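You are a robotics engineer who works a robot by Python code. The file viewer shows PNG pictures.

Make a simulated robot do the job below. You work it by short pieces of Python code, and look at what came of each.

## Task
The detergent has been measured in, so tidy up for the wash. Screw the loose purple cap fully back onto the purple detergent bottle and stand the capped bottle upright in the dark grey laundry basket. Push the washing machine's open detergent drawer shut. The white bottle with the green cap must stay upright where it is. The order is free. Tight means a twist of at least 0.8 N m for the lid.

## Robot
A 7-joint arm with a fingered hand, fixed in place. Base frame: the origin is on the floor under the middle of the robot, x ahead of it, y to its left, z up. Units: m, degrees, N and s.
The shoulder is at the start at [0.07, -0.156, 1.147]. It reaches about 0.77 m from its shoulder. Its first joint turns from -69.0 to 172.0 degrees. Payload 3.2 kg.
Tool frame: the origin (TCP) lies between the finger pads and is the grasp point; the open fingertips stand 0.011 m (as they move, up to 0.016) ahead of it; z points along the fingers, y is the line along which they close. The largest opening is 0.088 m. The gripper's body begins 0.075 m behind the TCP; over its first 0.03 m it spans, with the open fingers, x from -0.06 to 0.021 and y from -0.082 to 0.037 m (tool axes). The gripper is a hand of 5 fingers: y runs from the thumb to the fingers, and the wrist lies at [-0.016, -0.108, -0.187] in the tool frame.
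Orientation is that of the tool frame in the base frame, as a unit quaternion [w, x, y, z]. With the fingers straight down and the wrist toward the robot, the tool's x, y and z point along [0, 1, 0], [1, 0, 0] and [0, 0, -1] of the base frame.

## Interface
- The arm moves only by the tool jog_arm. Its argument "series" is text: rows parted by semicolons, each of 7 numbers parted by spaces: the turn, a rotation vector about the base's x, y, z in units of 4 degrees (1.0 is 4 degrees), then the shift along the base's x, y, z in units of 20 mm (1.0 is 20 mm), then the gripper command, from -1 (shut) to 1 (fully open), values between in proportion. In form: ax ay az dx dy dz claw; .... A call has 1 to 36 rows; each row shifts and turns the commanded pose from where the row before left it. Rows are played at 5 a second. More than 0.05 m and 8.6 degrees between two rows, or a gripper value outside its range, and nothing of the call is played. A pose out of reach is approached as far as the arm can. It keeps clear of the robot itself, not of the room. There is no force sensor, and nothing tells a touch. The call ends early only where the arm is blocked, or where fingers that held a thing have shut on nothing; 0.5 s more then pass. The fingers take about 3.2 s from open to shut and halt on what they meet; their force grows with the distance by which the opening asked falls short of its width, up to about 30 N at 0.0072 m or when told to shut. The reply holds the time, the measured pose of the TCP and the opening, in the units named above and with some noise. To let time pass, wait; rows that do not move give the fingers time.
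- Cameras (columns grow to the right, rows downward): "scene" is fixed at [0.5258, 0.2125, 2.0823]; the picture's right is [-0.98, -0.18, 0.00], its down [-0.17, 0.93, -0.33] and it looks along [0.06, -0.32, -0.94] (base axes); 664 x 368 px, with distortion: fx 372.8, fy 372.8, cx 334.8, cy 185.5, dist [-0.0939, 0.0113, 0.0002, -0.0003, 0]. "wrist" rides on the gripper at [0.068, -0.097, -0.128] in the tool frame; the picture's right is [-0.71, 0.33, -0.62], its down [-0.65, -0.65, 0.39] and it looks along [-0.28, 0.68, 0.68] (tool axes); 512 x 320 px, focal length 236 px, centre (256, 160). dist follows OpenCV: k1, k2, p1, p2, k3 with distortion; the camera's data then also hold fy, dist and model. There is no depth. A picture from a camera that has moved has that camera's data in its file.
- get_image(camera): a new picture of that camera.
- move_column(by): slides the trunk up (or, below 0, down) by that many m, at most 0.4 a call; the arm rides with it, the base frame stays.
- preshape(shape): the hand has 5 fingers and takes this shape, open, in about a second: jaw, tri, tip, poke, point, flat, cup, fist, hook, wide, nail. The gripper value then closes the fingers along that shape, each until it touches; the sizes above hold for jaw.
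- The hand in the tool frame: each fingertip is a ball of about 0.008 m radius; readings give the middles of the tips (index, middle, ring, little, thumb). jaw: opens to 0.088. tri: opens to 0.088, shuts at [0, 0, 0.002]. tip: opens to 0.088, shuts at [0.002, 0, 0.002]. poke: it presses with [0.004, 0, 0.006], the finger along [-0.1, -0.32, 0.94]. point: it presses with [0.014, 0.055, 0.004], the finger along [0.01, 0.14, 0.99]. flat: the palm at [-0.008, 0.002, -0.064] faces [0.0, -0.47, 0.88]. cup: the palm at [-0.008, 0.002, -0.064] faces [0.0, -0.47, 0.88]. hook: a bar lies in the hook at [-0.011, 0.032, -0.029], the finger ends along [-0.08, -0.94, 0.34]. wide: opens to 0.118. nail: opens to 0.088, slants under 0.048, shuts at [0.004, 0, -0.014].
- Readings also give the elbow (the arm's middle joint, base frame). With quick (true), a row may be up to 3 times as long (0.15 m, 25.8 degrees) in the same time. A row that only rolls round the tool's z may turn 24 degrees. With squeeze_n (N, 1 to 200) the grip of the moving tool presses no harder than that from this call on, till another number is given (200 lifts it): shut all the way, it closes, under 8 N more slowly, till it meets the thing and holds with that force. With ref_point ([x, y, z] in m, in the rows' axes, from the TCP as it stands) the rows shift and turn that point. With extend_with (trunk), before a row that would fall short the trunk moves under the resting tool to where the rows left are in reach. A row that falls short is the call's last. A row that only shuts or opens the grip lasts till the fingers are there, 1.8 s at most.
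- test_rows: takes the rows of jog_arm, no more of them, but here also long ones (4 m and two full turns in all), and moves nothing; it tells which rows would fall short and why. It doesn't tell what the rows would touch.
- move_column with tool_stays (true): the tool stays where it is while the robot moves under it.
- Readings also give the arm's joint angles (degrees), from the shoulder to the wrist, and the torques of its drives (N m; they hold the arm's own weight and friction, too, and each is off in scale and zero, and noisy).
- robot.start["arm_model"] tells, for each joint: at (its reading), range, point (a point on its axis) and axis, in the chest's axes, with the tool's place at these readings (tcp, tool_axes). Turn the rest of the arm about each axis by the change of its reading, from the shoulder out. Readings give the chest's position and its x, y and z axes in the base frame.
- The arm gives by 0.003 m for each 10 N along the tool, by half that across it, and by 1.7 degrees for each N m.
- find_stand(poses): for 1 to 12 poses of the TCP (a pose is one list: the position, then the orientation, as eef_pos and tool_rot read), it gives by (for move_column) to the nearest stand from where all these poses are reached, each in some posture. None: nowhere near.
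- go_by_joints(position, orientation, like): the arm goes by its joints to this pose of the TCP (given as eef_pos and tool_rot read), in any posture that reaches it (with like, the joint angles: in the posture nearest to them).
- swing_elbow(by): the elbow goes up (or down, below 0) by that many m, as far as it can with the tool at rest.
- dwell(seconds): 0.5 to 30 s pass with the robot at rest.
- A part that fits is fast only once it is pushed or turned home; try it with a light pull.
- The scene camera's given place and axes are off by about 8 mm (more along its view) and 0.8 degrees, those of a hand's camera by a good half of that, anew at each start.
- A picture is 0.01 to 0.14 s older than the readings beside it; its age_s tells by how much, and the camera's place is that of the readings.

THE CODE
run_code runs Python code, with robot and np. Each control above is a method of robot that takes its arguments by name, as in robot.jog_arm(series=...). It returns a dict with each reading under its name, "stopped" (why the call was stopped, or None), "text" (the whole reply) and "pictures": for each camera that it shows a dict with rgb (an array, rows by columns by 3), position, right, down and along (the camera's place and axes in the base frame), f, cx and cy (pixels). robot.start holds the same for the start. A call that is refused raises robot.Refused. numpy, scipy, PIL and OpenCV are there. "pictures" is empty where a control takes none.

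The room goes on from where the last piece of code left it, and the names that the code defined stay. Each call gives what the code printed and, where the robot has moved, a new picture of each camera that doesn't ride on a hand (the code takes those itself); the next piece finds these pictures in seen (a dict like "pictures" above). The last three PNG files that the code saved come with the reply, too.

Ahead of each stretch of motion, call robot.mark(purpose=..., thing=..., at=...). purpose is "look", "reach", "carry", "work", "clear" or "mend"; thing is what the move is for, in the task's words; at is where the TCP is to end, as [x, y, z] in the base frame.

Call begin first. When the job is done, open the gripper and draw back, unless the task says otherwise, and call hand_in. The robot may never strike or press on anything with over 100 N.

Request:
begin()

```text
The code runs in /workdir/runs/start0.
time_s: 0.0
eef_pos: [0.3705, 0.1284, 1.3191]
tool_rot: [-0.001, 0.707, 0.707, -0.001]
opening: 0.0879
shape: jaw
fingertips: [[0.009, 0.0503, -0.0018], [-0.0097, 0.0518, 0.0021], [-0.0286, 0.0509, -0.001], [-0.0451, 0.0469, -0.0205], [0.0005, -0.0535, 0.0022]]
joint angles: [141.3, 3.0, 104.2, 68.5, 98.4, 108.9, -111.3]
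joint torques: [7.31, 4.56, 3.63, -3.04, -0.68, -0.33, 0.0]
elbow: [0.2195, -0.1436, 1.3458]
trunk travel left (down, up): [-0.773, 0.067]
chest position: [0.0007, -0.0006, 1.1474]
chest axes: [[1.0, 0.0, -0.0004], [0.0, 1.0, 0.0003], [0.0004, -0.0003, 1.0]]
at 0 s; pictures: scene
```

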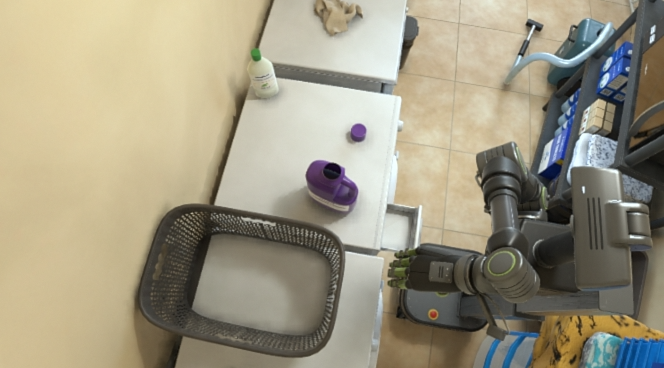

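```python
import pprint, cv2
from PIL import Image
s=robot.start
for k,v in s.items():
    if k!='pictures': print(k, ':', v)
print(s['pictures'].keys())
for c,p in s['pictures'].items():
    print({k:v for k,v in p.items() if k!='rgb'})
sc=robot.get_image(camera='scene')['pictures']['scene']
wr=robot.get_image(camera='wrist')['pictures']['wrist']
print({k:v for k,v in wr.items() if k!='rgb'})
Image.fromarray(sc['rgb']).resize((1992,1104),Image.LANCZOS).save('scene.png')
Image.fromarray(wr['rgb']).resize((1536,960),Image.LANCZOS).save('wrist.png')
Image.fromarray(sc['rgb'][100:290,280:460]).resize((1080,1140),Image.LANCZOS).save('crop.png')
```

```text
stopped : None
text : time_s: 0.0
eef_pos: [0.3705, 0.1284, 1.3191]
tool_rot: [-0.001, 0.707, 0.707, -0.001]
opening: 0.0879
shape: jaw
fingertips: [[0.009, 0.0503, -0.0018], [-0.0097, 0.0518, 0.0021], [-0.0286, 0.0509, -0.001], [-0.0451, 0.0469, -0.0205], [0.0005, -0.0535, 0.0022]]
joint angles: [141.3, 3.0, 104.2, 68.5, 98.4, 108.9, -111.3]
joint torques: [7.31, 4.56, 3.63, -3.04, -0.68, -0.33, 0.0]
elbow: [0.2195, -0.1436, 1.3458]
trunk travel left (down, up): [-0.773, 0.067]
chest position: [0.0007, -0.0006, 1.1474]
chest axes: [[1.0, 0.0, -0.0004], [0.0, 1.0, 0.0003], [0.0004, -0.0003, 1.0]]
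time_s : 0.0
eef_pos : [0.3705, 0.1284, 1.3191]
tool_rot : [-0.001, 0.707, 0.707, -0.001]
opening : 0.0879
shape : jaw
fingertips : [[0.009, 0.0503, -0.0018], [-0.0097, 0.0518, 0.0021], [-0.0286, 0.0509, -0.001], [-0.0451, 0.0469, -0.0205], [0.0005, -0.0535, 0.0022]]
joint angles : [141.3, 3.0, 104.2, 68.5, 98.4, 108.9, -111.3]
joint torques : [7.31, 4.56, 3.63, -3.04, -0.68, -0.33, 0.0]
elbow : [0.2195, -0.1436, 1.3458]
trunk travel left (down, up) : [-0.773, 0.067]
chest position : [0.0007, -0.0006, 1.1474]
chest axes : [[1.0, 0.0, -0.0004], [0.0, 1.0, 0.0003], [0.0004, -0.0003, 1.0]]
arm_model : {'at': [141.29, 3.03, 104.22, 68.54, 98.39, 108.93, -111.29], 'range': [[-66.0, 170.0], [-23.0, 147.0], [-147.0, 147.0], [2.0, 144.0], [-164.0, 164.0], [-115.0, 115.0], [-172.0, 172.0]], 'point': [[0.0695, -0.0897, 0.0003], [0.0695, -0.1554, 0.0003], [0.1161, -0.1593, 0.0584], [0.2201, -0.1412, 0.1995], [0.2458, -0.0672, 0.2629], [0.2623, 0.1142, 0.3586], [0.2953, 0.1141, 0.3146]], 'axis': [[0.0, -1.0, 0.0003], [0.7806, -0.0002, -0.625], [0.6241, -0.0526, 0.7795], [-0.7648, -0.245, 0.5958], [0.0798, 0.8817, 0.465], [-0.7441, 0.3631, -0.5608], [0.6015, -0.0011, -0.7988]], 'slides': [False, False, False, False, False, False, False], 'tcp': [0.37, 0.1301, 0.1717], 'tool_axes': [[0.0007, 1.0, -0.0008], [1.0, -0.0007, -0.0004], [-0.0004, -0.0008, -1.0]]}
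dict_keys(['scene', 'wrist'])
{'position': array([0.5258, 0.2125, 2.0823]), 'right': array([-0.9831, -0.183 ,  0.    ]), 'down': array([-0.1727,  0.9281, -0.3297]), 'along': array([ 0.0603, -0.3241, -0.9441]), 'f': 372.8, 'cx': 334.8, 'cy': 185.5, 'fy': 372.8, 'dist': array([-0.0939,  0.0113,  0.0002, -0.0003,  0.    ]), 'model': 'radial', 'age_s': 0.094}
{'position': array([0.2748, 0.1955, 1.444 ]), 'right': array([ 0.3326, -0.7075,  0.6236]), 'down': array([-0.6545, -0.6493, -0.3875]), 'along': array([ 0.679 , -0.2793, -0.6789]), 'f': 236.2, 'cx': 256.0, 'cy': 160.0, 'age_s': 0.029}
{'position': array([0.2748, 0.1955, 1.444 ]), 'right': array([ 0.3326, -0.7075,  0.6236]), 'down': array([-0.6545, -0.6493, -0.3875]), 'along': array([ 0.679 , -0.2793, -0.6789]), 'f': 236.2, 'cx': 256.0, 'cy': 160.0, 'age_s': 0.029}
at 0 s; pictures: scene.png, wrist.png, crop.png
```

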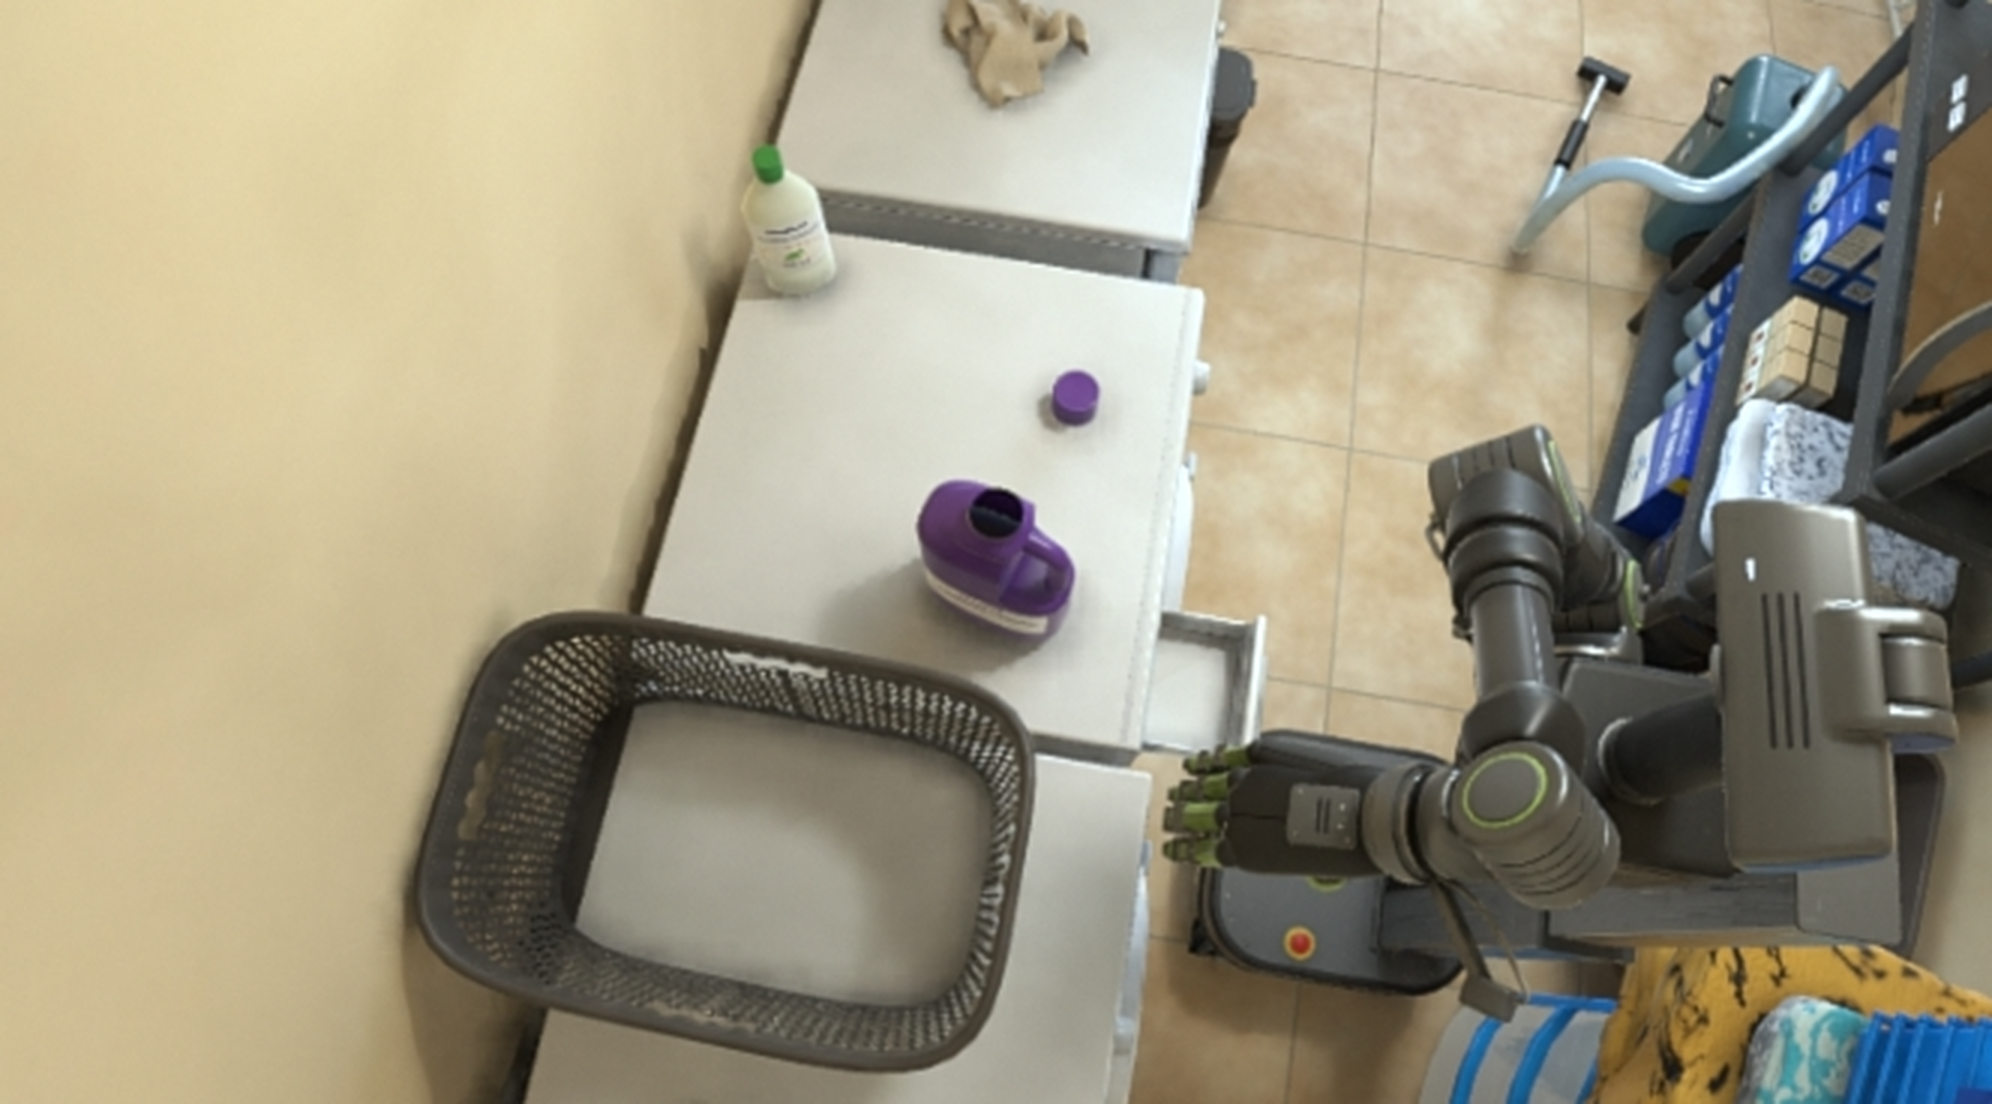

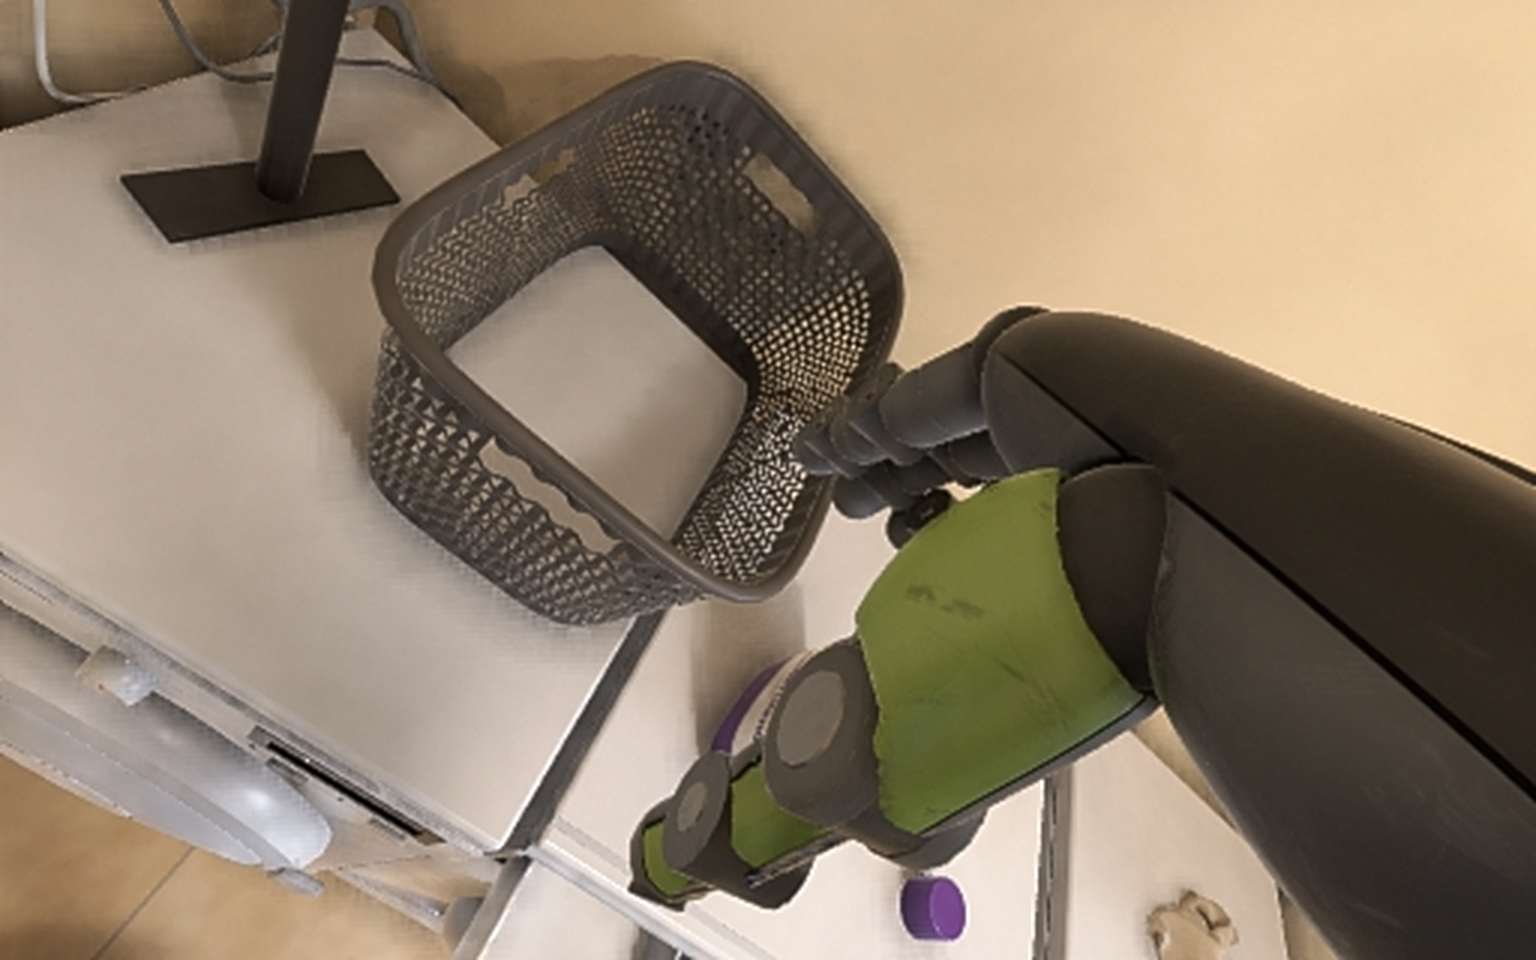

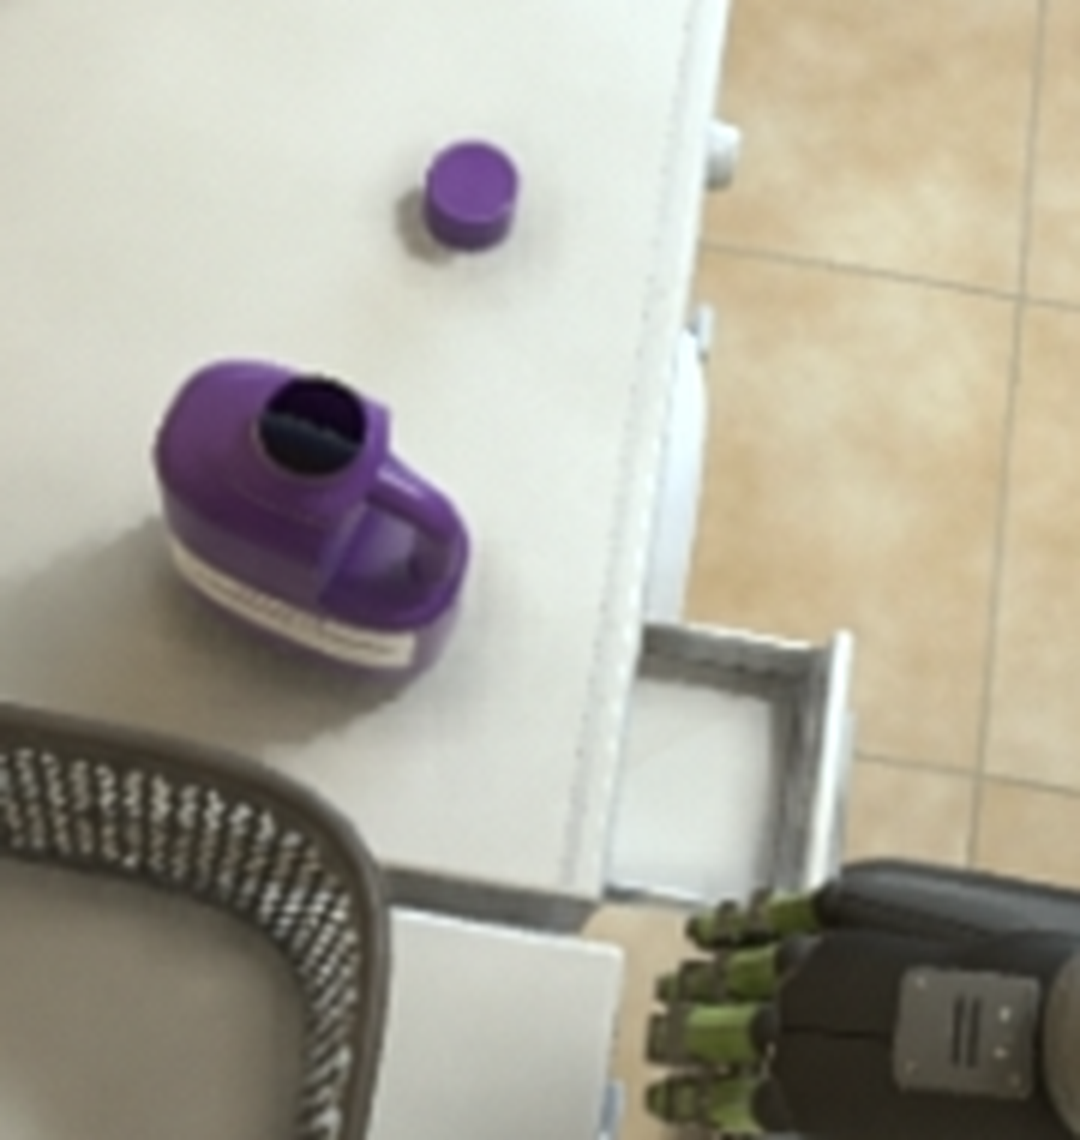

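```python
from scipy.spatial.transform import Rotation as Rot
from scipy.optimize import least_squares
np.set_printoptions(precision=4,suppress=True,linewidth=160)
def camR(p): return np.array([p['right'],p['down'],p['along']],float).T
def K(p): return np.array([[p['f'],0,p['cx']],[0,p.get('fy',p['f']),p['cy']],[0,0,1.]])
def ray(p,u,v):
    d=np.array(p.get('dist',np.zeros(5)),float)
    n=cv2.undistortPointsIter(np.array([[[u,v]]],float),K(p),d,None,None,(3,50,1e-9))[0,0]
    r=camR(p)@np.array([n[0],n[1],1.]); return np.array(p['position'],float), r/np.linalg.norm(r)
def proj(p,X):
    X=np.atleast_2d(X).astype(float); Xc=(X-p['position'])@camR(p)
    d=np.array(p.get('dist',np.zeros(5)),float)
    uv,_=cv2.projectPoints(Xc,np.zeros(3),np.zeros(3),K(p),d); return uv[:,0,:]
def onz(p,u,v,z):
    o,r=ray(p,u,v); return o+r*(z-o[2])/r[2]
def tri(obs):
    A=np.zeros((3,3));b=np.zeros(3);L=[]
    for p,u,v in obs:
        o,r=ray(p,u,v);M=np.eye(3)-np.outer(r,r);A+=M;b+=M@o;L.append((o,M))
    X=np.linalg.solve(A,b); return X,[round(float(np.linalg.norm(M@(X-o))),4) for o,M in L]
def avg(cam,n=8):
    ps=[robot.get_image(camera=cam)['pictures'][cam] for _ in range(n)]
    p=dict(ps[-1]); p['rgb']=np.mean([q['rgb'].astype(float) for q in ps],0).round().astype(np.uint8)
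    for k in ['position','right','down','along']: p[k]=np.mean([q[k] for q in ps],0)
    return p
def crop(p,u0,v0,u1,v1,s,name,pts=None,grid=10,gamma=1.0,lines=None):
    im=p['rgb'][v0:v1,u0:u1]
    if gamma!=1: im=(255*(im/255.)**gamma).astype(np.uint8)
    im=cv2.resize(im,None,fx=s,fy=s,interpolation=cv2.INTER_CUBIC).copy()
    T=lambda u,v:(int(round((u-u0+.5)*s)),int(round((v-v0+.5)*s)))
    if grid:
        for u in range((u0//grid+1)*grid,u1,grid):
            x,_=T(u,v0); cv2.line(im,(x,0),(x,10),(255,0,0),1); cv2.putText(im,str(u),(x-12,24),0,0.4,(255,0,0),1)
            for v in range((v0//grid+1)*grid,v1,grid): cv2.circle(im,T(u,v),1,(255,0,0),-1)
        for v in range((v0//grid+1)*grid,v1,grid):
            _,y=T(u0,v); cv2.line(im,(0,y),(10,y),(255,0,0),1); cv2.putText(im,str(v),(12,y+4),0,0.4,(255,0,0),1)
    if pts is not None:
        for u,v in pts: cv2.circle(im,T(u,v),1,(0,255,0),-1)
    if lines is not None:
        for L in lines: cv2.polylines(im,[np.array([T(u,v) for u,v in L],np.int32)],False,(0,255,255),1)
    Image.fromarray(im).save(name)
S0=avg('scene'); W0=avg('wrist')
crop(S0,295,110,375,220,10,'a.png')
crop(W0,140,190,360,320,6,'b.png')
crop(S0,330,180,440,290,9,'c.png')
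print(tri([(S0,358.2,130),(W0,314.5,302.3)]))
```

```text
(array([ 0.5534, -0.431 ,  0.8771]), [0.0066, 0.0066])
at 0 s; pictures: a.png, b.png, c.png
```

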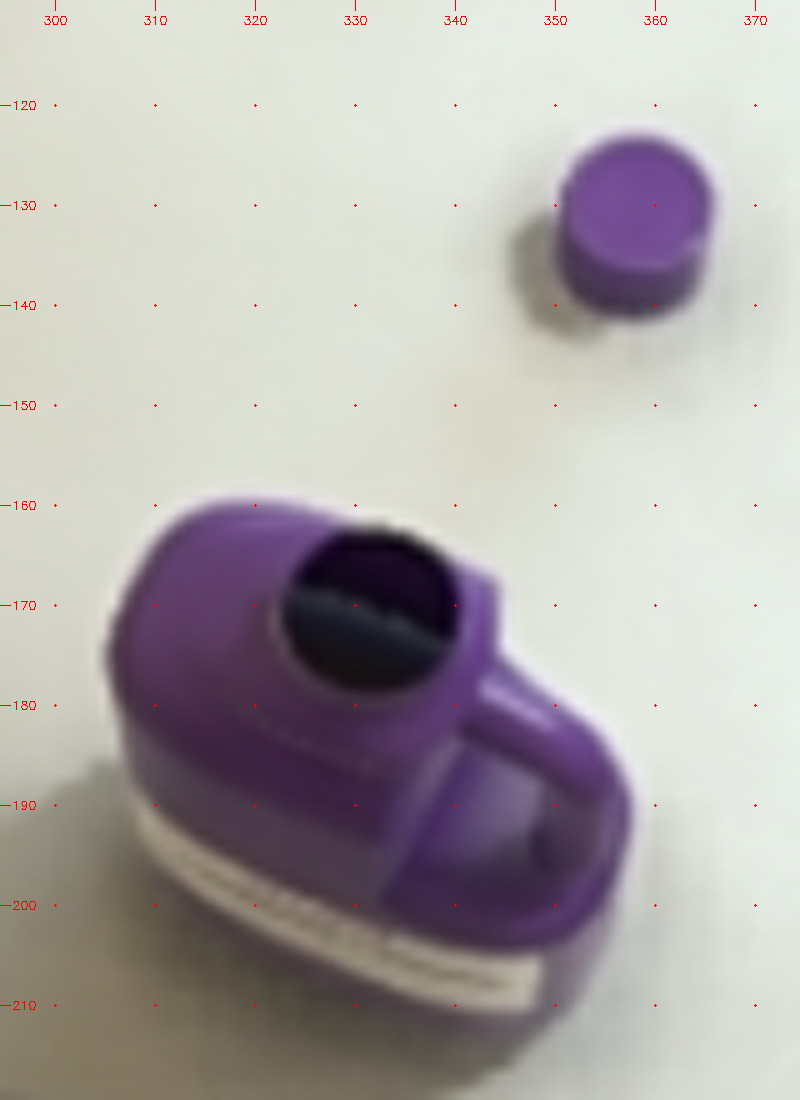

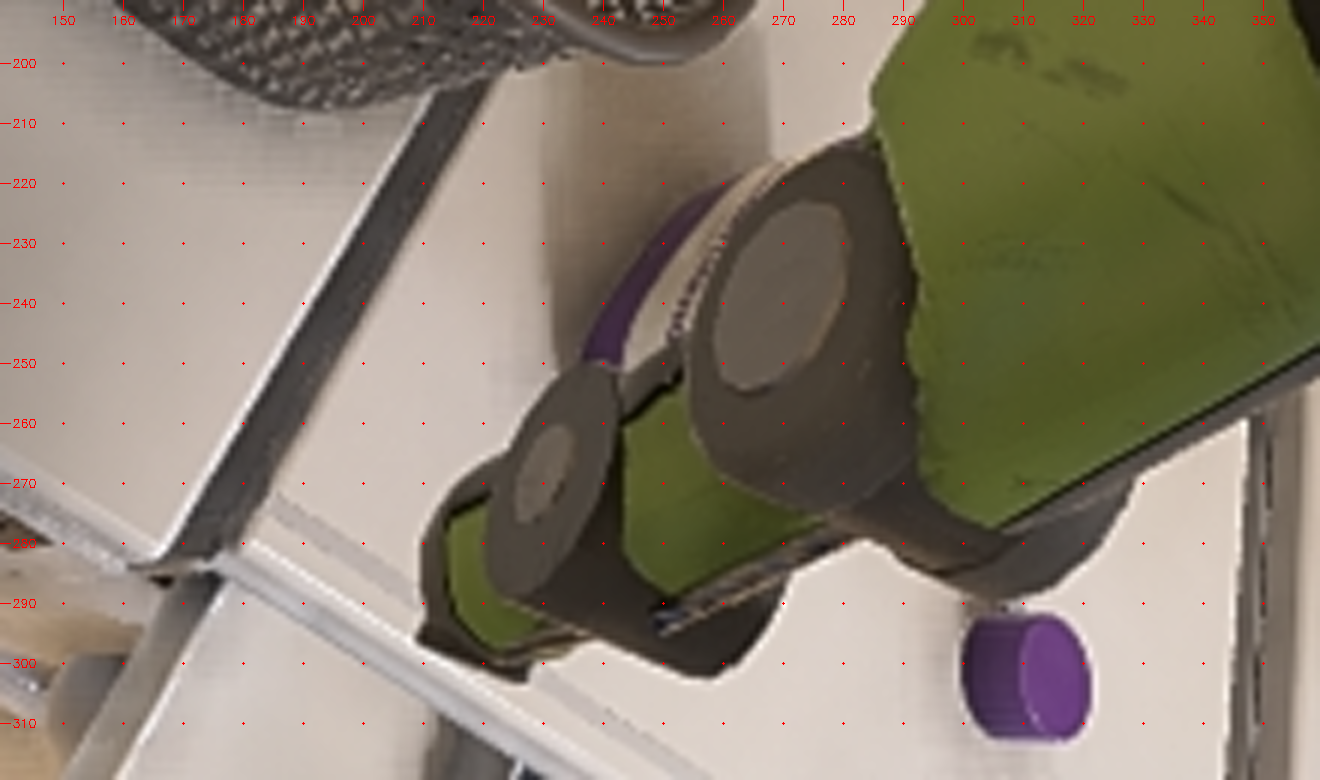

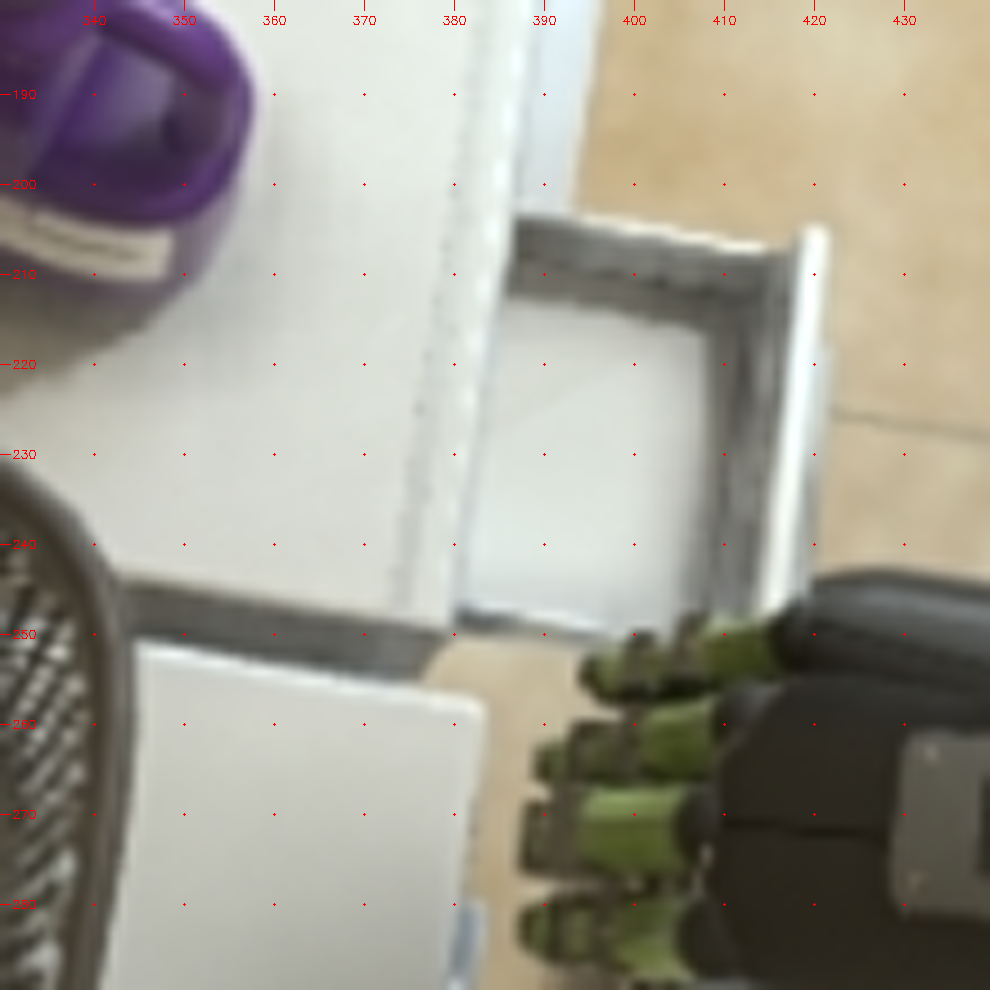

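```python
print('corner washer',tri([(S0,379.5,249),(W0,177.5,281)]))
print('corner dryer',tri([(S0,383.3,257.7),(W0,165.5,282.5)]))
print('cap top',tri([(S0,358.2,129.7),(W0,315.3,302.4)]))
for z in [0.85]:
    for n,(u,v) in dict(wFL=(379.5,249),wFR=(400.5,96.5),wBL=(214,203),dFR=(383.3,257.7),dBR=(211,234),capbase=(357.6,135),white=(266,90)).items(): print(n,onz(S0,u,v,z))
print('drawer',onz(S0,421.5,205,.83),onz(S0,416.5,247,.83),onz(S0,387,203,.82),onz(S0,380,249,.82))
for z in [1.0,1.05,1.08,1.1,1.12]:
    a=onz(S0,322.3,170.5,z);b=onz(S0,341,170.5,z);print(z,(a+b)/2,np.linalg.norm(a-b))
a=onz(S0,350.4,129.7,.88);b=onz(S0,365.8,129.7,.88);print('cap',(a+b)/2,np.linalg.norm(a-b))
for uv in [(343,216),(337,215),(330,212.5),(320,207),(312,200),(350,212)]: print(onz(S0,*uv,.85))
for uv in [(236,250),(243,237),(252,226),(260,220)]: print('w',onz(W0,*uv,.85))
# finger tips check
def Rq(q): return Rot.from_quat([q[1],q[2],q[3],q[0]]).as_matrix()
R=Rq(s['tool_rot']); tips=np.array(s['eef_pos'])+np.array(s['fingertips'])@R.T
print(proj(S0,tips),proj(W0,tips))
crop(S0,370,220,530,350,7,'a.png',pts=proj(S0,np.vstack([tips,W0['position']])))
crop(W0,190,110,360,320,5,'b.png',pts=proj(W0,tips))
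crop(S0,130,190,360,368,5,'c.png')
```

```text
corner washer (array([ 0.4134, -0.028 ,  0.8   ]), [0.0003, 0.0003])
corner dryer (array([ 0.3963, -0.0004,  0.8054]), [0.001, 0.001])
cap top (array([ 0.5533, -0.4306,  0.8805]), [0.0069, 0.0069])
wFL [ 0.4179 -0.0183  0.85  ]
wFR [ 0.4219 -0.6142  0.85  ]
wBL [ 1.0058 -0.0703  0.85  ]
dFR [0.4013 0.0079 0.85  ]
dBR [0.9849 0.0372 0.85  ]
capbase [ 0.558  -0.4196  0.85  ]
white [ 0.9392 -0.548   0.85  ]
drawer [ 0.293  -0.2018  0.83  ] [ 0.2933 -0.0512  0.83  ] [ 0.413  -0.1902  0.82  ] [ 0.4136 -0.0243  0.82  ]
1.0 [ 0.6137 -0.206   1.    ] 0.05833616743156213
1.05 [ 0.6096 -0.1866  1.05  ] 0.055641158310636235
1.08 [ 0.6072 -0.175   1.08  ] 0.05402415283808066
1.1 [ 0.6055 -0.1673  1.1   ] 0.05294614918971032
1.12 [ 0.6039 -0.1596  1.12  ] 0.05186814554133998
cap [ 0.5589 -0.4257  0.88  ] 0.05570876753153445
[ 0.5569 -0.1075  0.85  ]
[ 0.5776 -0.1072  0.85  ]
[ 0.6028 -0.1115  0.85  ]
[ 0.6402 -0.1244  0.85  ]
[ 0.6723 -0.1439  0.85  ]
[ 0.5359 -0.1257  0.85  ]
w [ 0.546  -0.1198  0.85  ]
w [ 0.5913 -0.1243  0.85  ]
w [ 0.64   -0.1386  0.85  ]
w [ 0.6764 -0.1579  0.85  ]
[[393.4151 285.5096]
 [393.683  276.2242]
 [395.632  266.8407]
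 [400.2337 257.7631]
 [444.5938 290.4459]] [[271.2057 148.0383]
 [283.3826 162.9546]
 [299.8924 175.995 ]
 [329.1038 183.7047]
 [224.1165 274.7398]]
at 0 s; pictures: a.png, b.png, c.png
```

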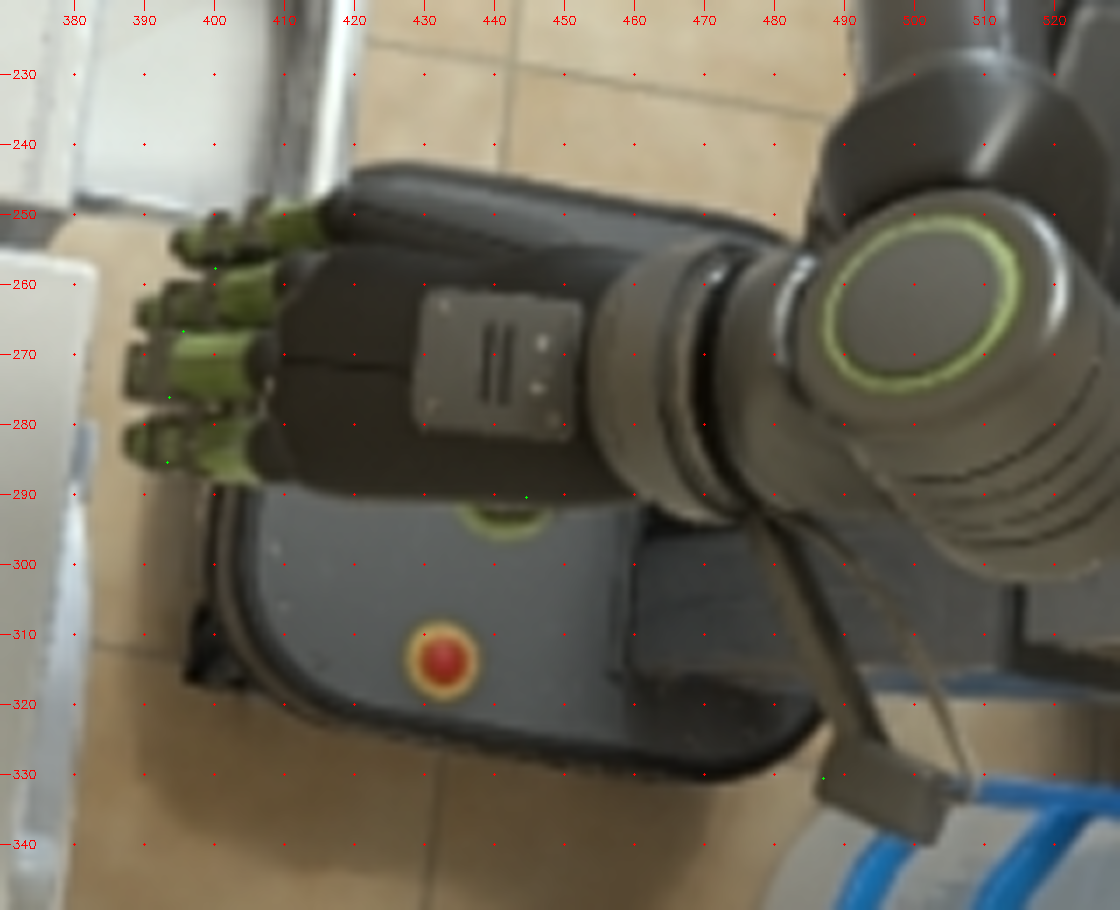

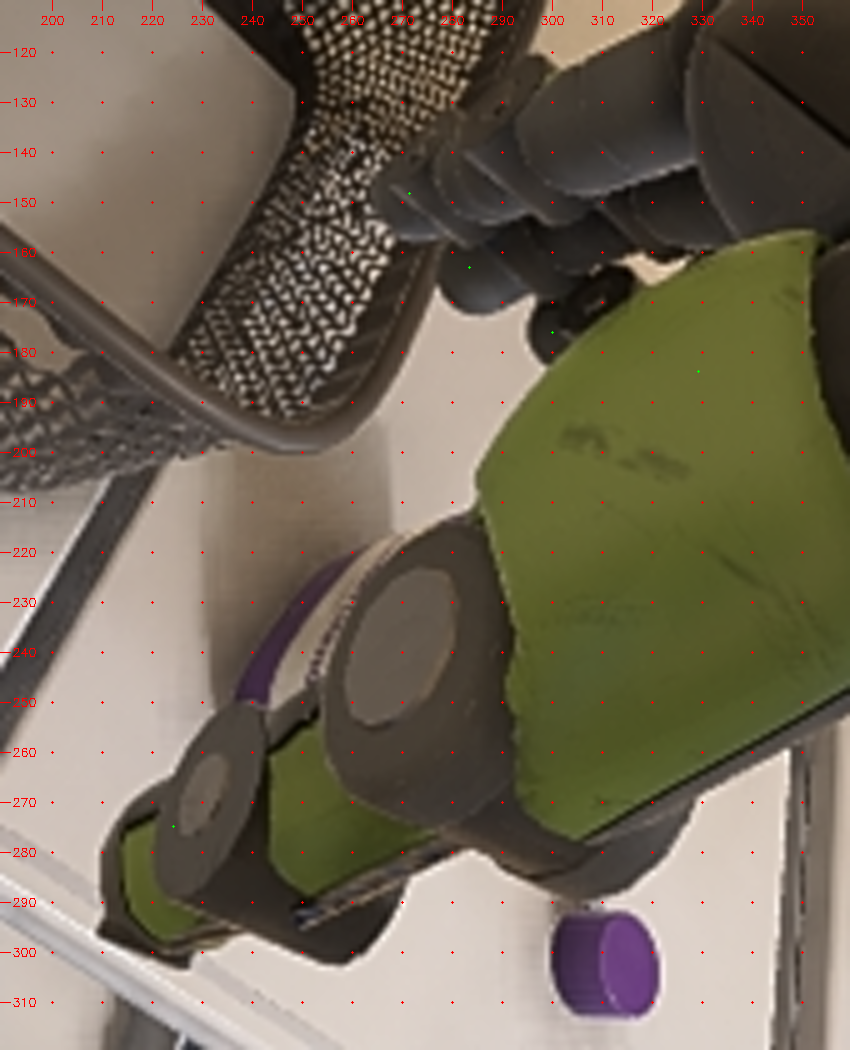

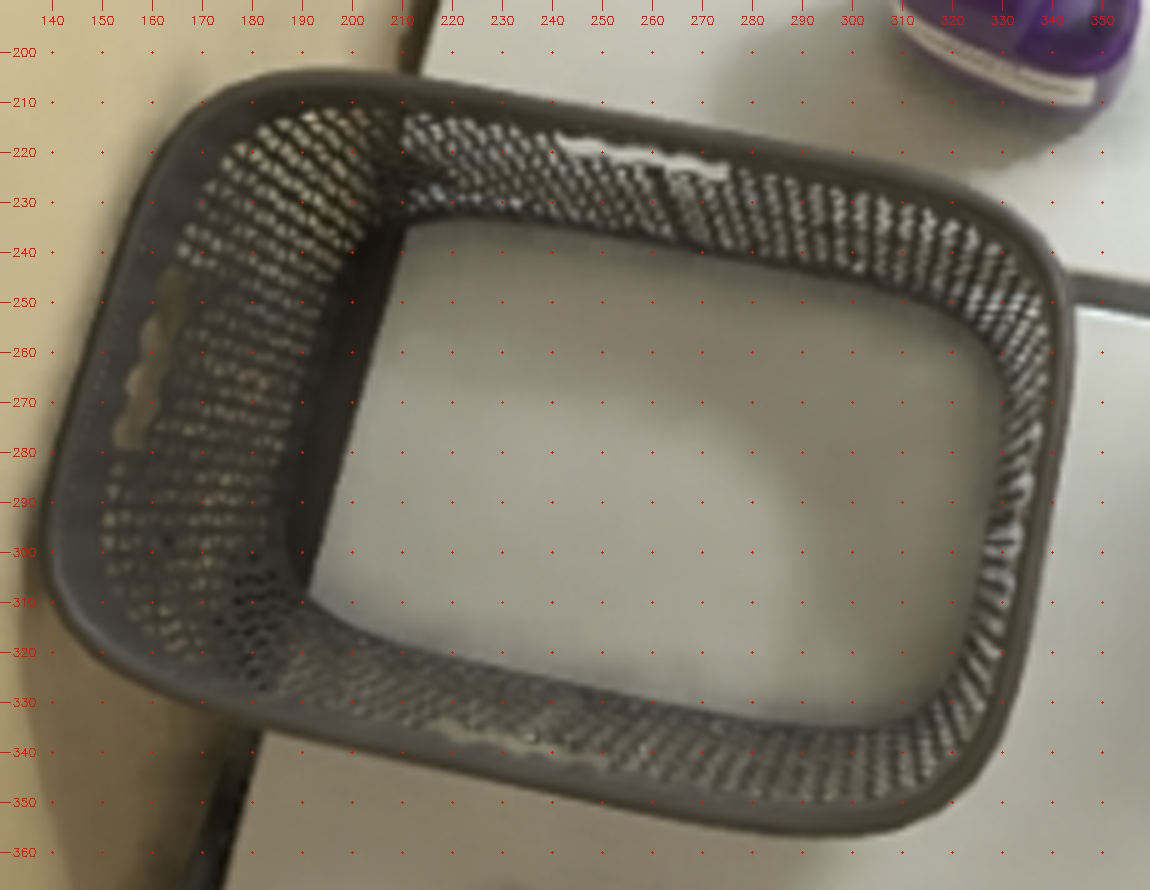

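```python
def corr(p,rv,dt=np.zeros(3)):
    q=dict(p); R=camR(p); R2=R@Rot.from_rotvec(rv).as_matrix()
    q['right'],q['down'],q['along']=R2.T; q['position']=np.array(p['position'])+R@dt; return q
S0c=corr(S0,np.array([-3.3/373,1/373,0]))
print(proj(S0c,tips))
def sd_rr(P,cx,cy,yaw,a,b,r):
    c,s_=np.cos(yaw),np.sin(yaw); d=P[:,:2]-[cx,cy]; x=d@[c,s_]; y=d@[-s_,c]
    q=np.stack([abs(x)-a+r,abs(y)-b+r],1); return np.linalg.norm(np.maximum(q,0),axis=1)+np.minimum(q.max(1),0)-r
rs=[(195,203.3),(240,209.5),(290,219),(320,225.5),(335,233),(343.5,248),(343.5,270),(338,305),(331,333),(320,349),(296,356.5),(250,351),(200,340),(165,330),(146,318),(138.5,299),(145,265),(155,232),(165,215),(178,206.5)]
rw=[(np.array(x)+.5)/3-.5 for x in [(690,60),(640,75),(520,140),(420,195),(385,230),(372,275),(385,320),(745,602),(785,582),(815,520),(903,300),(895,250),(850,185),(770,100),(730,70)]]
def f(x):
    z=x[6]; P=np.array([onz(S0c,*uv,z) for uv in rs]+[onz(W0,*uv,z) for uv in rw]); return sd_rr(P,*x[:6])
r=least_squares(f,[.8,.18,0,.27,.19,.08,1.1]); print(r.x,np.std(r.fun)); basket=r.x
fs=[(225,233.5),(260,238.5),(300,246.5),(320,252.5),(329,265),(329,285),(325,305),(320,324),(310,333.5),(295,334.5),(260,330),(220,321),(200,315)]
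fw=[(np.array(x)+.5)/3-.5 for x in [(450,350),(500,305),(560,262),(595,247),(745,410),(710,480),(675,535)]]
def f(x):
    z=x[4]; P=np.array([onz(S0c,*uv,z) for uv in fs]+[onz(W0,*uv,z) for uv in fw]); return sd_rr(P,basket[0],x[0],basket[2],*x[1:4])
r=least_squares(f,[.18,.25,.16,.07,.85]); print(r.x,np.std(r.fun))
print(tri([(S0c,211,234.5),(W0,248.5,127.5)]),tri([(S0c,191,309),(W0,200.5,82)]))
print('cap top',tri([(S0c,358.2,129.7),(W0,315.3,302.4)]))
print('corner washer',tri([(S0c,379.5,249),(W0,179.5,279.5)]))
AM=s['arm_model']; q0=np.array(AM['at']); PT=np.array(AM['point']); AX=np.array(AM['axis']); AX/=np.linalg.norm(AX,axis=1)[:,None]; RG=np.array(AM['range'])
def fk(q,cz=1.1474):
    R=np.eye(3);t=np.zeros(3);P=[];A=[]
    for i in range(7):
        P.append(R@PT[i]+t);A.append(R@AX[i])
        Ri=Rot.from_rotvec(AX[i]*np.radians(q[i]-q0[i])).as_matrix()
        t=t+R@(PT[i]-Ri@PT[i]);R=R@Ri
    c=np.array([0.0007,-0.0006,cz])
    return R@np.array(AM['tcp'])+t+c, R@np.array(AM['tool_axes']).T, np.array(P)+c, np.array(A)
for e in [2,10,20,30,60,144]:
    q=q0.copy();q[3]=e;_,_,P,_=fk(q);print(e,np.linalg.norm(P[5]-P[1]))
```

```text
[[392.2966 282.0226]
 [392.5728 272.7693]
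 [394.5269 263.4151]
 [399.1288 254.3632]
 [443.3285 286.9315]]
[0.7801 0.1696 0.0039 0.2665 0.1693 0.0976 1.0915] 0.005225585362171176
[0.1668 0.2243 0.1412 0.0869 0.8452] 0.005347653526998247
(array([0.9794, 0.0442, 0.8447]), [0.0042, 0.0042]) (array([0.9791, 0.2897, 0.8424]), [0.0068, 0.0068])
cap top (array([ 0.5461, -0.4103,  0.8974]), [0.0085, 0.0085])
corner washer (array([ 0.4103, -0.0123,  0.8432]), [0.0037, 0.0037])
2 0.5519688009491515
10 0.5539046724631771
20 0.5525655373628842
30 0.5470610740072575
60 0.506148611637209
144 0.22972321831502088
at 0 s; pictures: none, as the robot has not moved
```

```python
R0=np.array([[0,1,0],[1,0,0],[0,0,-1.]]).T
def ori(yaw=0,ty=0,tx=0):
    # ty>0: index side up ; tx>0: wrist lower
    return Rot.from_euler('z',yaw,degrees=True).as_matrix()@R0@Rot.from_euler('y',ty,degrees=True).as_matrix()@Rot.from_euler('x',-tx,degrees=True).as_matrix()
def quat(R):
    q=Rot.from_matrix(R).as_quat(); return [float(q[3]),float(q[0]),float(q[1]),float(q[2])]
WR=np.array([-0.016,-0.108,-0.187])
print(ori(0,30)@WR, ori(0,30)[:,0], ori(0,0,30)@WR)
def ik(p,R,qs,cz):
    def f(q):
        a,B,_,_=fk(q,cz); return np.r_[(a-p)*1000,Rot.from_matrix(B@R.T).as_rotvec()*300,(q-qs)*0.002]
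    r=least_squares(f,np.clip(qs,RG[:,0]+1.1,RG[:,1]-1.1),bounds=(RG[:,0]+1,RG[:,1]-1),max_nfev=60); return r.x,np.linalg.norm(r.fun[:6])
for cz in [1.147,1.21]:
    q,e=ik(np.array([.55,-.42,.87]),ori(0),q0,cz);print('cap',q.round(0),round(e,2))
    q,e=ik(np.array([.605,-.17,1.08]),ori(0),q,cz)
    for yaw in range(100,-101,-20):
        q2,e=ik(np.array([.605,-.17,1.08]),ori(yaw),q,cz);print(cz,yaw,q2.round(0),round(e,2))
```

```text
[-0.108  -0.1074  0.1539] [0.    0.866 0.5  ] [-0.187  -0.016   0.1079]
cap [ 110.   77.   50.   81.   90.   32. -171.] 21.97
1.147 100 [ 108.   14.   21.   12.   12. -104. -102.] 32.98
1.147 80 [109.  14.  14.  12.  20. -96. -87.] 4.04
1.147 60 [ 117.   58.   73.  103.   90.   53. -171.] 161.2
1.147 40 [ 106.   57.   89.   93.   90.   63. -171.] 80.74
1.147 20 [ 103.   53.   93.   80.   90.   68. -171.] 0.77
1.147 0 [ 125.   48.   63.   85.   91.   62. -143.] 0.0
1.147 -20 [ 127.   42.   60.   86.   85.   70. -118.] 0.0
1.147 -40 [127.  34.  58.  80.  85.  80. -99.] 0.0
1.147 -60 [125.  24.  56.  69.  89.  90. -85.] 0.0
1.147 -80 [119.  14.  56.  51.  93. 100. -75.] 0.0
1.147 -100 [107.  -5.  52.  12.  95. 111. -76.] 4.09
cap [  92.   73.   58.   75.   90.   24. -171.] 22.07
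1.21 100 [ 103.   12.    4.   12.   29. -100. -107.] 24.87
1.21 80 [111.  17.  14.  27.  18. -85. -93.] 0.0
1.21 60 [ 132.   52.   43.  106.   90.   31. -171.] 150.31
1.21 40 [ 110.   58.   73.   95.   90.   51. -171.] 74.54
1.21 20 [ 109.   54.   75.   84.   94.   54. -169.] 0.0
1.21 0 [ 113.   52.   69.   90.   80.   59. -138.] 0.0
1.21 -20 [ 115.   46.   67.   90.   73.   68. -113.] 0.0
1.21 -40 [116.  38.  64.  84.  74.  79. -94.] 0.0
1.21 -60 [115.  28.  62.  74.  79.  89. -79.] 0.0
1.21 -80 [112.  18.  60.  57.  85.  98. -68.] 0.0
1.21 -100 [103.   4.  64.  27.  85. 108. -65.] 0.0
at 0 s; pictures: none, as the robot has not moved
```

```python
from scipy.spatial.transform import Slerp
def flip(q): q=q.copy(); q[4]-=180; q[5]*=-1; q[6]+=180; return q
cz=1.21
q,e=ik(np.array([.605,-.17,1.08]),ori(0),np.array([113,52,69,90,80,59,-138.]),cz); qf=flip(q)
for sgn in (1,-1):
    q2=qf
    for yaw in range(0,101,20):
        q2,e=ik(np.array([.605,-.17,1.08]),ori(sgn*yaw),q2,cz);print(sgn*yaw,q2.round(0),round(e,2))
for nm,qq in (('now',q),('flip',qf)):
    q2=qq
    for p,R in [([.605,-.17,1.08],ori(-40,40)),([.605,-.17,1.37],ori(-40,40)),([.65,.12,1.37],ori(-25,40)),([.65,.12,1.08],ori(-25,40))]:
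        q2,e=ik(np.array(p),R,q2,cz);print(nm,p,q2.round(0),round(e,2))
    for yaw in (-40,-20,0,20,40):
        q2,e=ik(np.array([.55,-.42,.87]),ori(yaw),qq,1.147);print(nm,'cap',yaw,q2.round(0),round(e,2))
def row(p0,Ra,p1,Rb,g):
    rv=np.degrees(Rot.from_matrix(Rb@Ra.T).as_rotvec())/4; d=(np.array(p1)-p0)/.02
    return ' '.join('%.4f'%x for x in np.r_[rv,d,g])
def longrows(p,R,W,g=1):
    out=[]
    for p1,R1 in W: out.append(row(np.array(p),R,p1,R1,g)); p,R=p1,R1
    return '; '.join(out)
W=[([.48,-.25,1.22],ori(-20)),([.55,-.42,.87],ori(-30)),([.55,-.42,1.14],ori(-30)),([.605,-.17,1.14],ori(0)),([.605,-.17,1.08],ori(20)),([.605,-.17,1.08],ori(-80))]
print(robot.test_rows(series=longrows(s['eef_pos'],Rq(s['tool_rot']),W))['text'])
```

```text
0 [ 113.   52.   69.   90. -100.  -59.   42.] 0.0
20 [109.  54.  74.  84. -85. -54.  11.] 0.0
40 [104.  52.  80.  74. -69. -58. -22.] 0.0
60 [ 98.  45.  86.  57. -58. -70. -51.] 0.0
80 [ 96.  28.  90.  27. -54. -89. -79.] 0.0
100 [  97.   18.   77.   12.  -42. -101. -101.] 24.87
0 [ 113.   52.   69.   90. -100.  -59.   42.] 0.0
-20 [ 115.   47.   67.   90. -107.  -69.   67.] 0.0
-40 [ 115.   38.   65.   84. -107.  -79.   86.] 0.0
-60 [ 115.   28.   62.   74. -101.  -89.  101.] 0.0
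-80 [113.  17.  58.  57. -92. -97. 112.] 0.0
-100 [ 107.    1.   46.   28.  -77. -104.  115.] 0.01
now [0.605, -0.17, 1.08] [106.  67.  72. 109.  53.  49. -68.] 0.0
now [0.605, -0.17, 1.37] [128.  47.  91.  75.  83.  78. -97.] 0.0
now [0.65, 0.12, 1.37] [ 124.  -15.   94.   12.   90.   70. -111.] 0.65
now [0.65, 0.12, 1.08] [104.  14.  71.  75.  60.  46. -60.] 0.0
now cap -40 [ 106.   71.   53.   84.   61.   50. -111.] 0.0
now cap -20 [ 102.   76.   59.   82.   73.   39. -142.] 0.0
now cap 0 [ 110.   77.   50.   81.   90.   32. -171.] 21.97
now cap 20 [ 138.   67.    9.   91.   90.   15. -171.] 88.17
now cap 40 [103.  45.   6.  36.  24. -62. -95.] 0.0
flip [0.605, -0.17, 1.08] [ 108.   67.   70.  109. -127.  -48.  112.] 0.0
flip [0.605, -0.17, 1.37] [129.  47.  89.  75. -96. -78.  83.] 0.0
flip [0.65, 0.12, 1.37] [124. -15.  90.  12. -86. -70.  69.] 0.53
flip [0.65, 0.12, 1.08] [ 112.   10.   59.   76. -112.  -39.  125.] 0.0
flip cap -40 [ 104.   72.   56.   84. -120.  -51.   69.] 0.0
flip cap -20 [ 102.   76.   59.   82. -107.  -39.   38.] 0.0
flip cap 0 [ 96.  76.  66.  74. -80. -36.  -5.] 0.0
flip cap 20 [ 90.  71.  71.  60. -53. -44. -47.] 0.0
flip cap 40 [ 84.  59.  74.  36. -37. -63. -78.] 0.01
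every row is in reach
fingertips at the last pose, as now bent (base frame): [[0.623, -0.216, 1.08], [0.604, -0.222, 1.076], [0.586, -0.224, 1.081], [0.568, -0.223, 1.1], [0.596, -0.116, 1.077]]
at 0 s; pictures: scene
```

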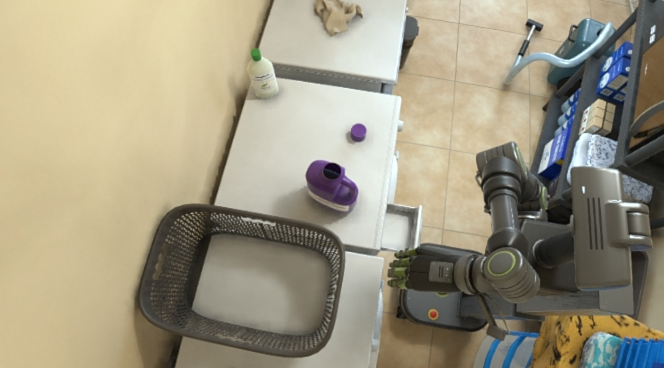

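```python
robot.mark(purpose='reach',thing='purple cap',at=[0.55,-0.415,0.87])
r=robot.preshape(shape='tri'); print(r['text'])
W1=avg('wrist',4)
Rt=Rq(r['tool_rot']); pt=np.array(r['eef_pos'])
CAM_R=Rt.T@camR(W1); CAM_P=Rt.T@(W1['position']-pt); print(CAM_R,CAM_P)
def wcam(p,R):
    M=R@CAM_R; return dict(position=np.array(p)+R@CAM_P,right=M[:,0],down=M[:,1],along=M[:,2],f=236.2,cx=256.,cy=160.)
def circ(c,rad,n=40,ax=None):
    t=np.linspace(0,2*np.pi,n); return np.array(c)+rad*np.stack([np.cos(t),np.sin(t),0*t],1)
L=[]
for p,R in [([.47,-.2,1.24],ori(-20)),([.51,-.31,1.15],ori(0))]:
    c=wcam(p,R); L+=[proj(c,circ([.605,-.17,1.08],.027)),proj(c,circ([.605,-.17,.85],.07)),proj(c,circ([.55,-.415,.88],.027))]
crop(W1,0,0,512,320,3,'a.png',grid=50,lines=L)
qt,e=ik(np.array([.47,-.2,1.24]),ori(-20),np.array([140,50,80,90,-90,-90,60.]),1.1474);print(qt,e)
for t in np.linspace(0,1,11):
    a,B,_,_=fk(q0+(qt-q0)*t);print(a,B[:,2])
```

```text
time_s: 0.9
eef_pos: [0.3705, 0.1284, 1.3192]
tool_rot: [-0.001, 0.707, 0.707, -0.001]
opening: 0.088
shape: tri
fingertips: [[0.0104, 0.0498, -0.0011], [-0.0097, 0.0518, 0.0021], [-0.0279, -0.0054, -0.0441], [-0.0423, -0.0074, -0.0477], [0.0005, -0.0535, 0.0022]]
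joint angles: [141.3, 3.0, 104.2, 68.5, 98.4, 108.9, -111.3]
joint torques: [7.51, 4.41, 3.68, -3.13, -0.67, -0.34, 0.01]
elbow: [0.2195, -0.1436, 1.3458]
trunk travel left (down, up): [-0.773, 0.067]
chest position: [0.0006, -0.0005, 1.1474]
chest axes: [[1.0, 0.0, -0.0004], [0.0, 1.0, 0.0003], [0.0004, -0.0003, 1.0]]
[[-0.7075 -0.6491 -0.2794]
 [ 0.3306 -0.6535  0.6808]
 [-0.6245  0.3894  0.677 ]] [ 0.0671 -0.0962 -0.1245]
[145.9854  57.2298  74.8149  98.2957 -87.9402 -98.3234  55.1391] 0.0018132565380220723
[0.3707 0.1295 1.3191] [-0.0004 -0.0008 -1.    ]
[0.4563 0.1413 1.399 ] [ 0.4321  0.3522 -0.8302]
[0.4936 0.1358 1.5011] [ 0.6903  0.577  -0.4366]
[0.4787 0.1313 1.5843] [ 0.6731  0.7367 -0.0653]
[0.4362 0.1378 1.6176] [0.4761 0.8758 0.0793]
[0.3994 0.149  1.5922] [ 0.2709  0.9613 -0.0508]
[0.3907 0.1458 1.5208] [ 0.1599  0.9221 -0.3523]
[0.4118 0.1097 1.4284] [ 0.1287  0.7345 -0.6662]
[0.4466 0.0328 1.3406] [ 0.1077  0.4593 -0.8817]
[ 0.4722 -0.0771  1.2755] [ 0.0585  0.1953 -0.979 ]
[ 0.47 -0.2   1.24] [ 0.  0. -1.]
at 1 s; pictures: scene, a.png
```

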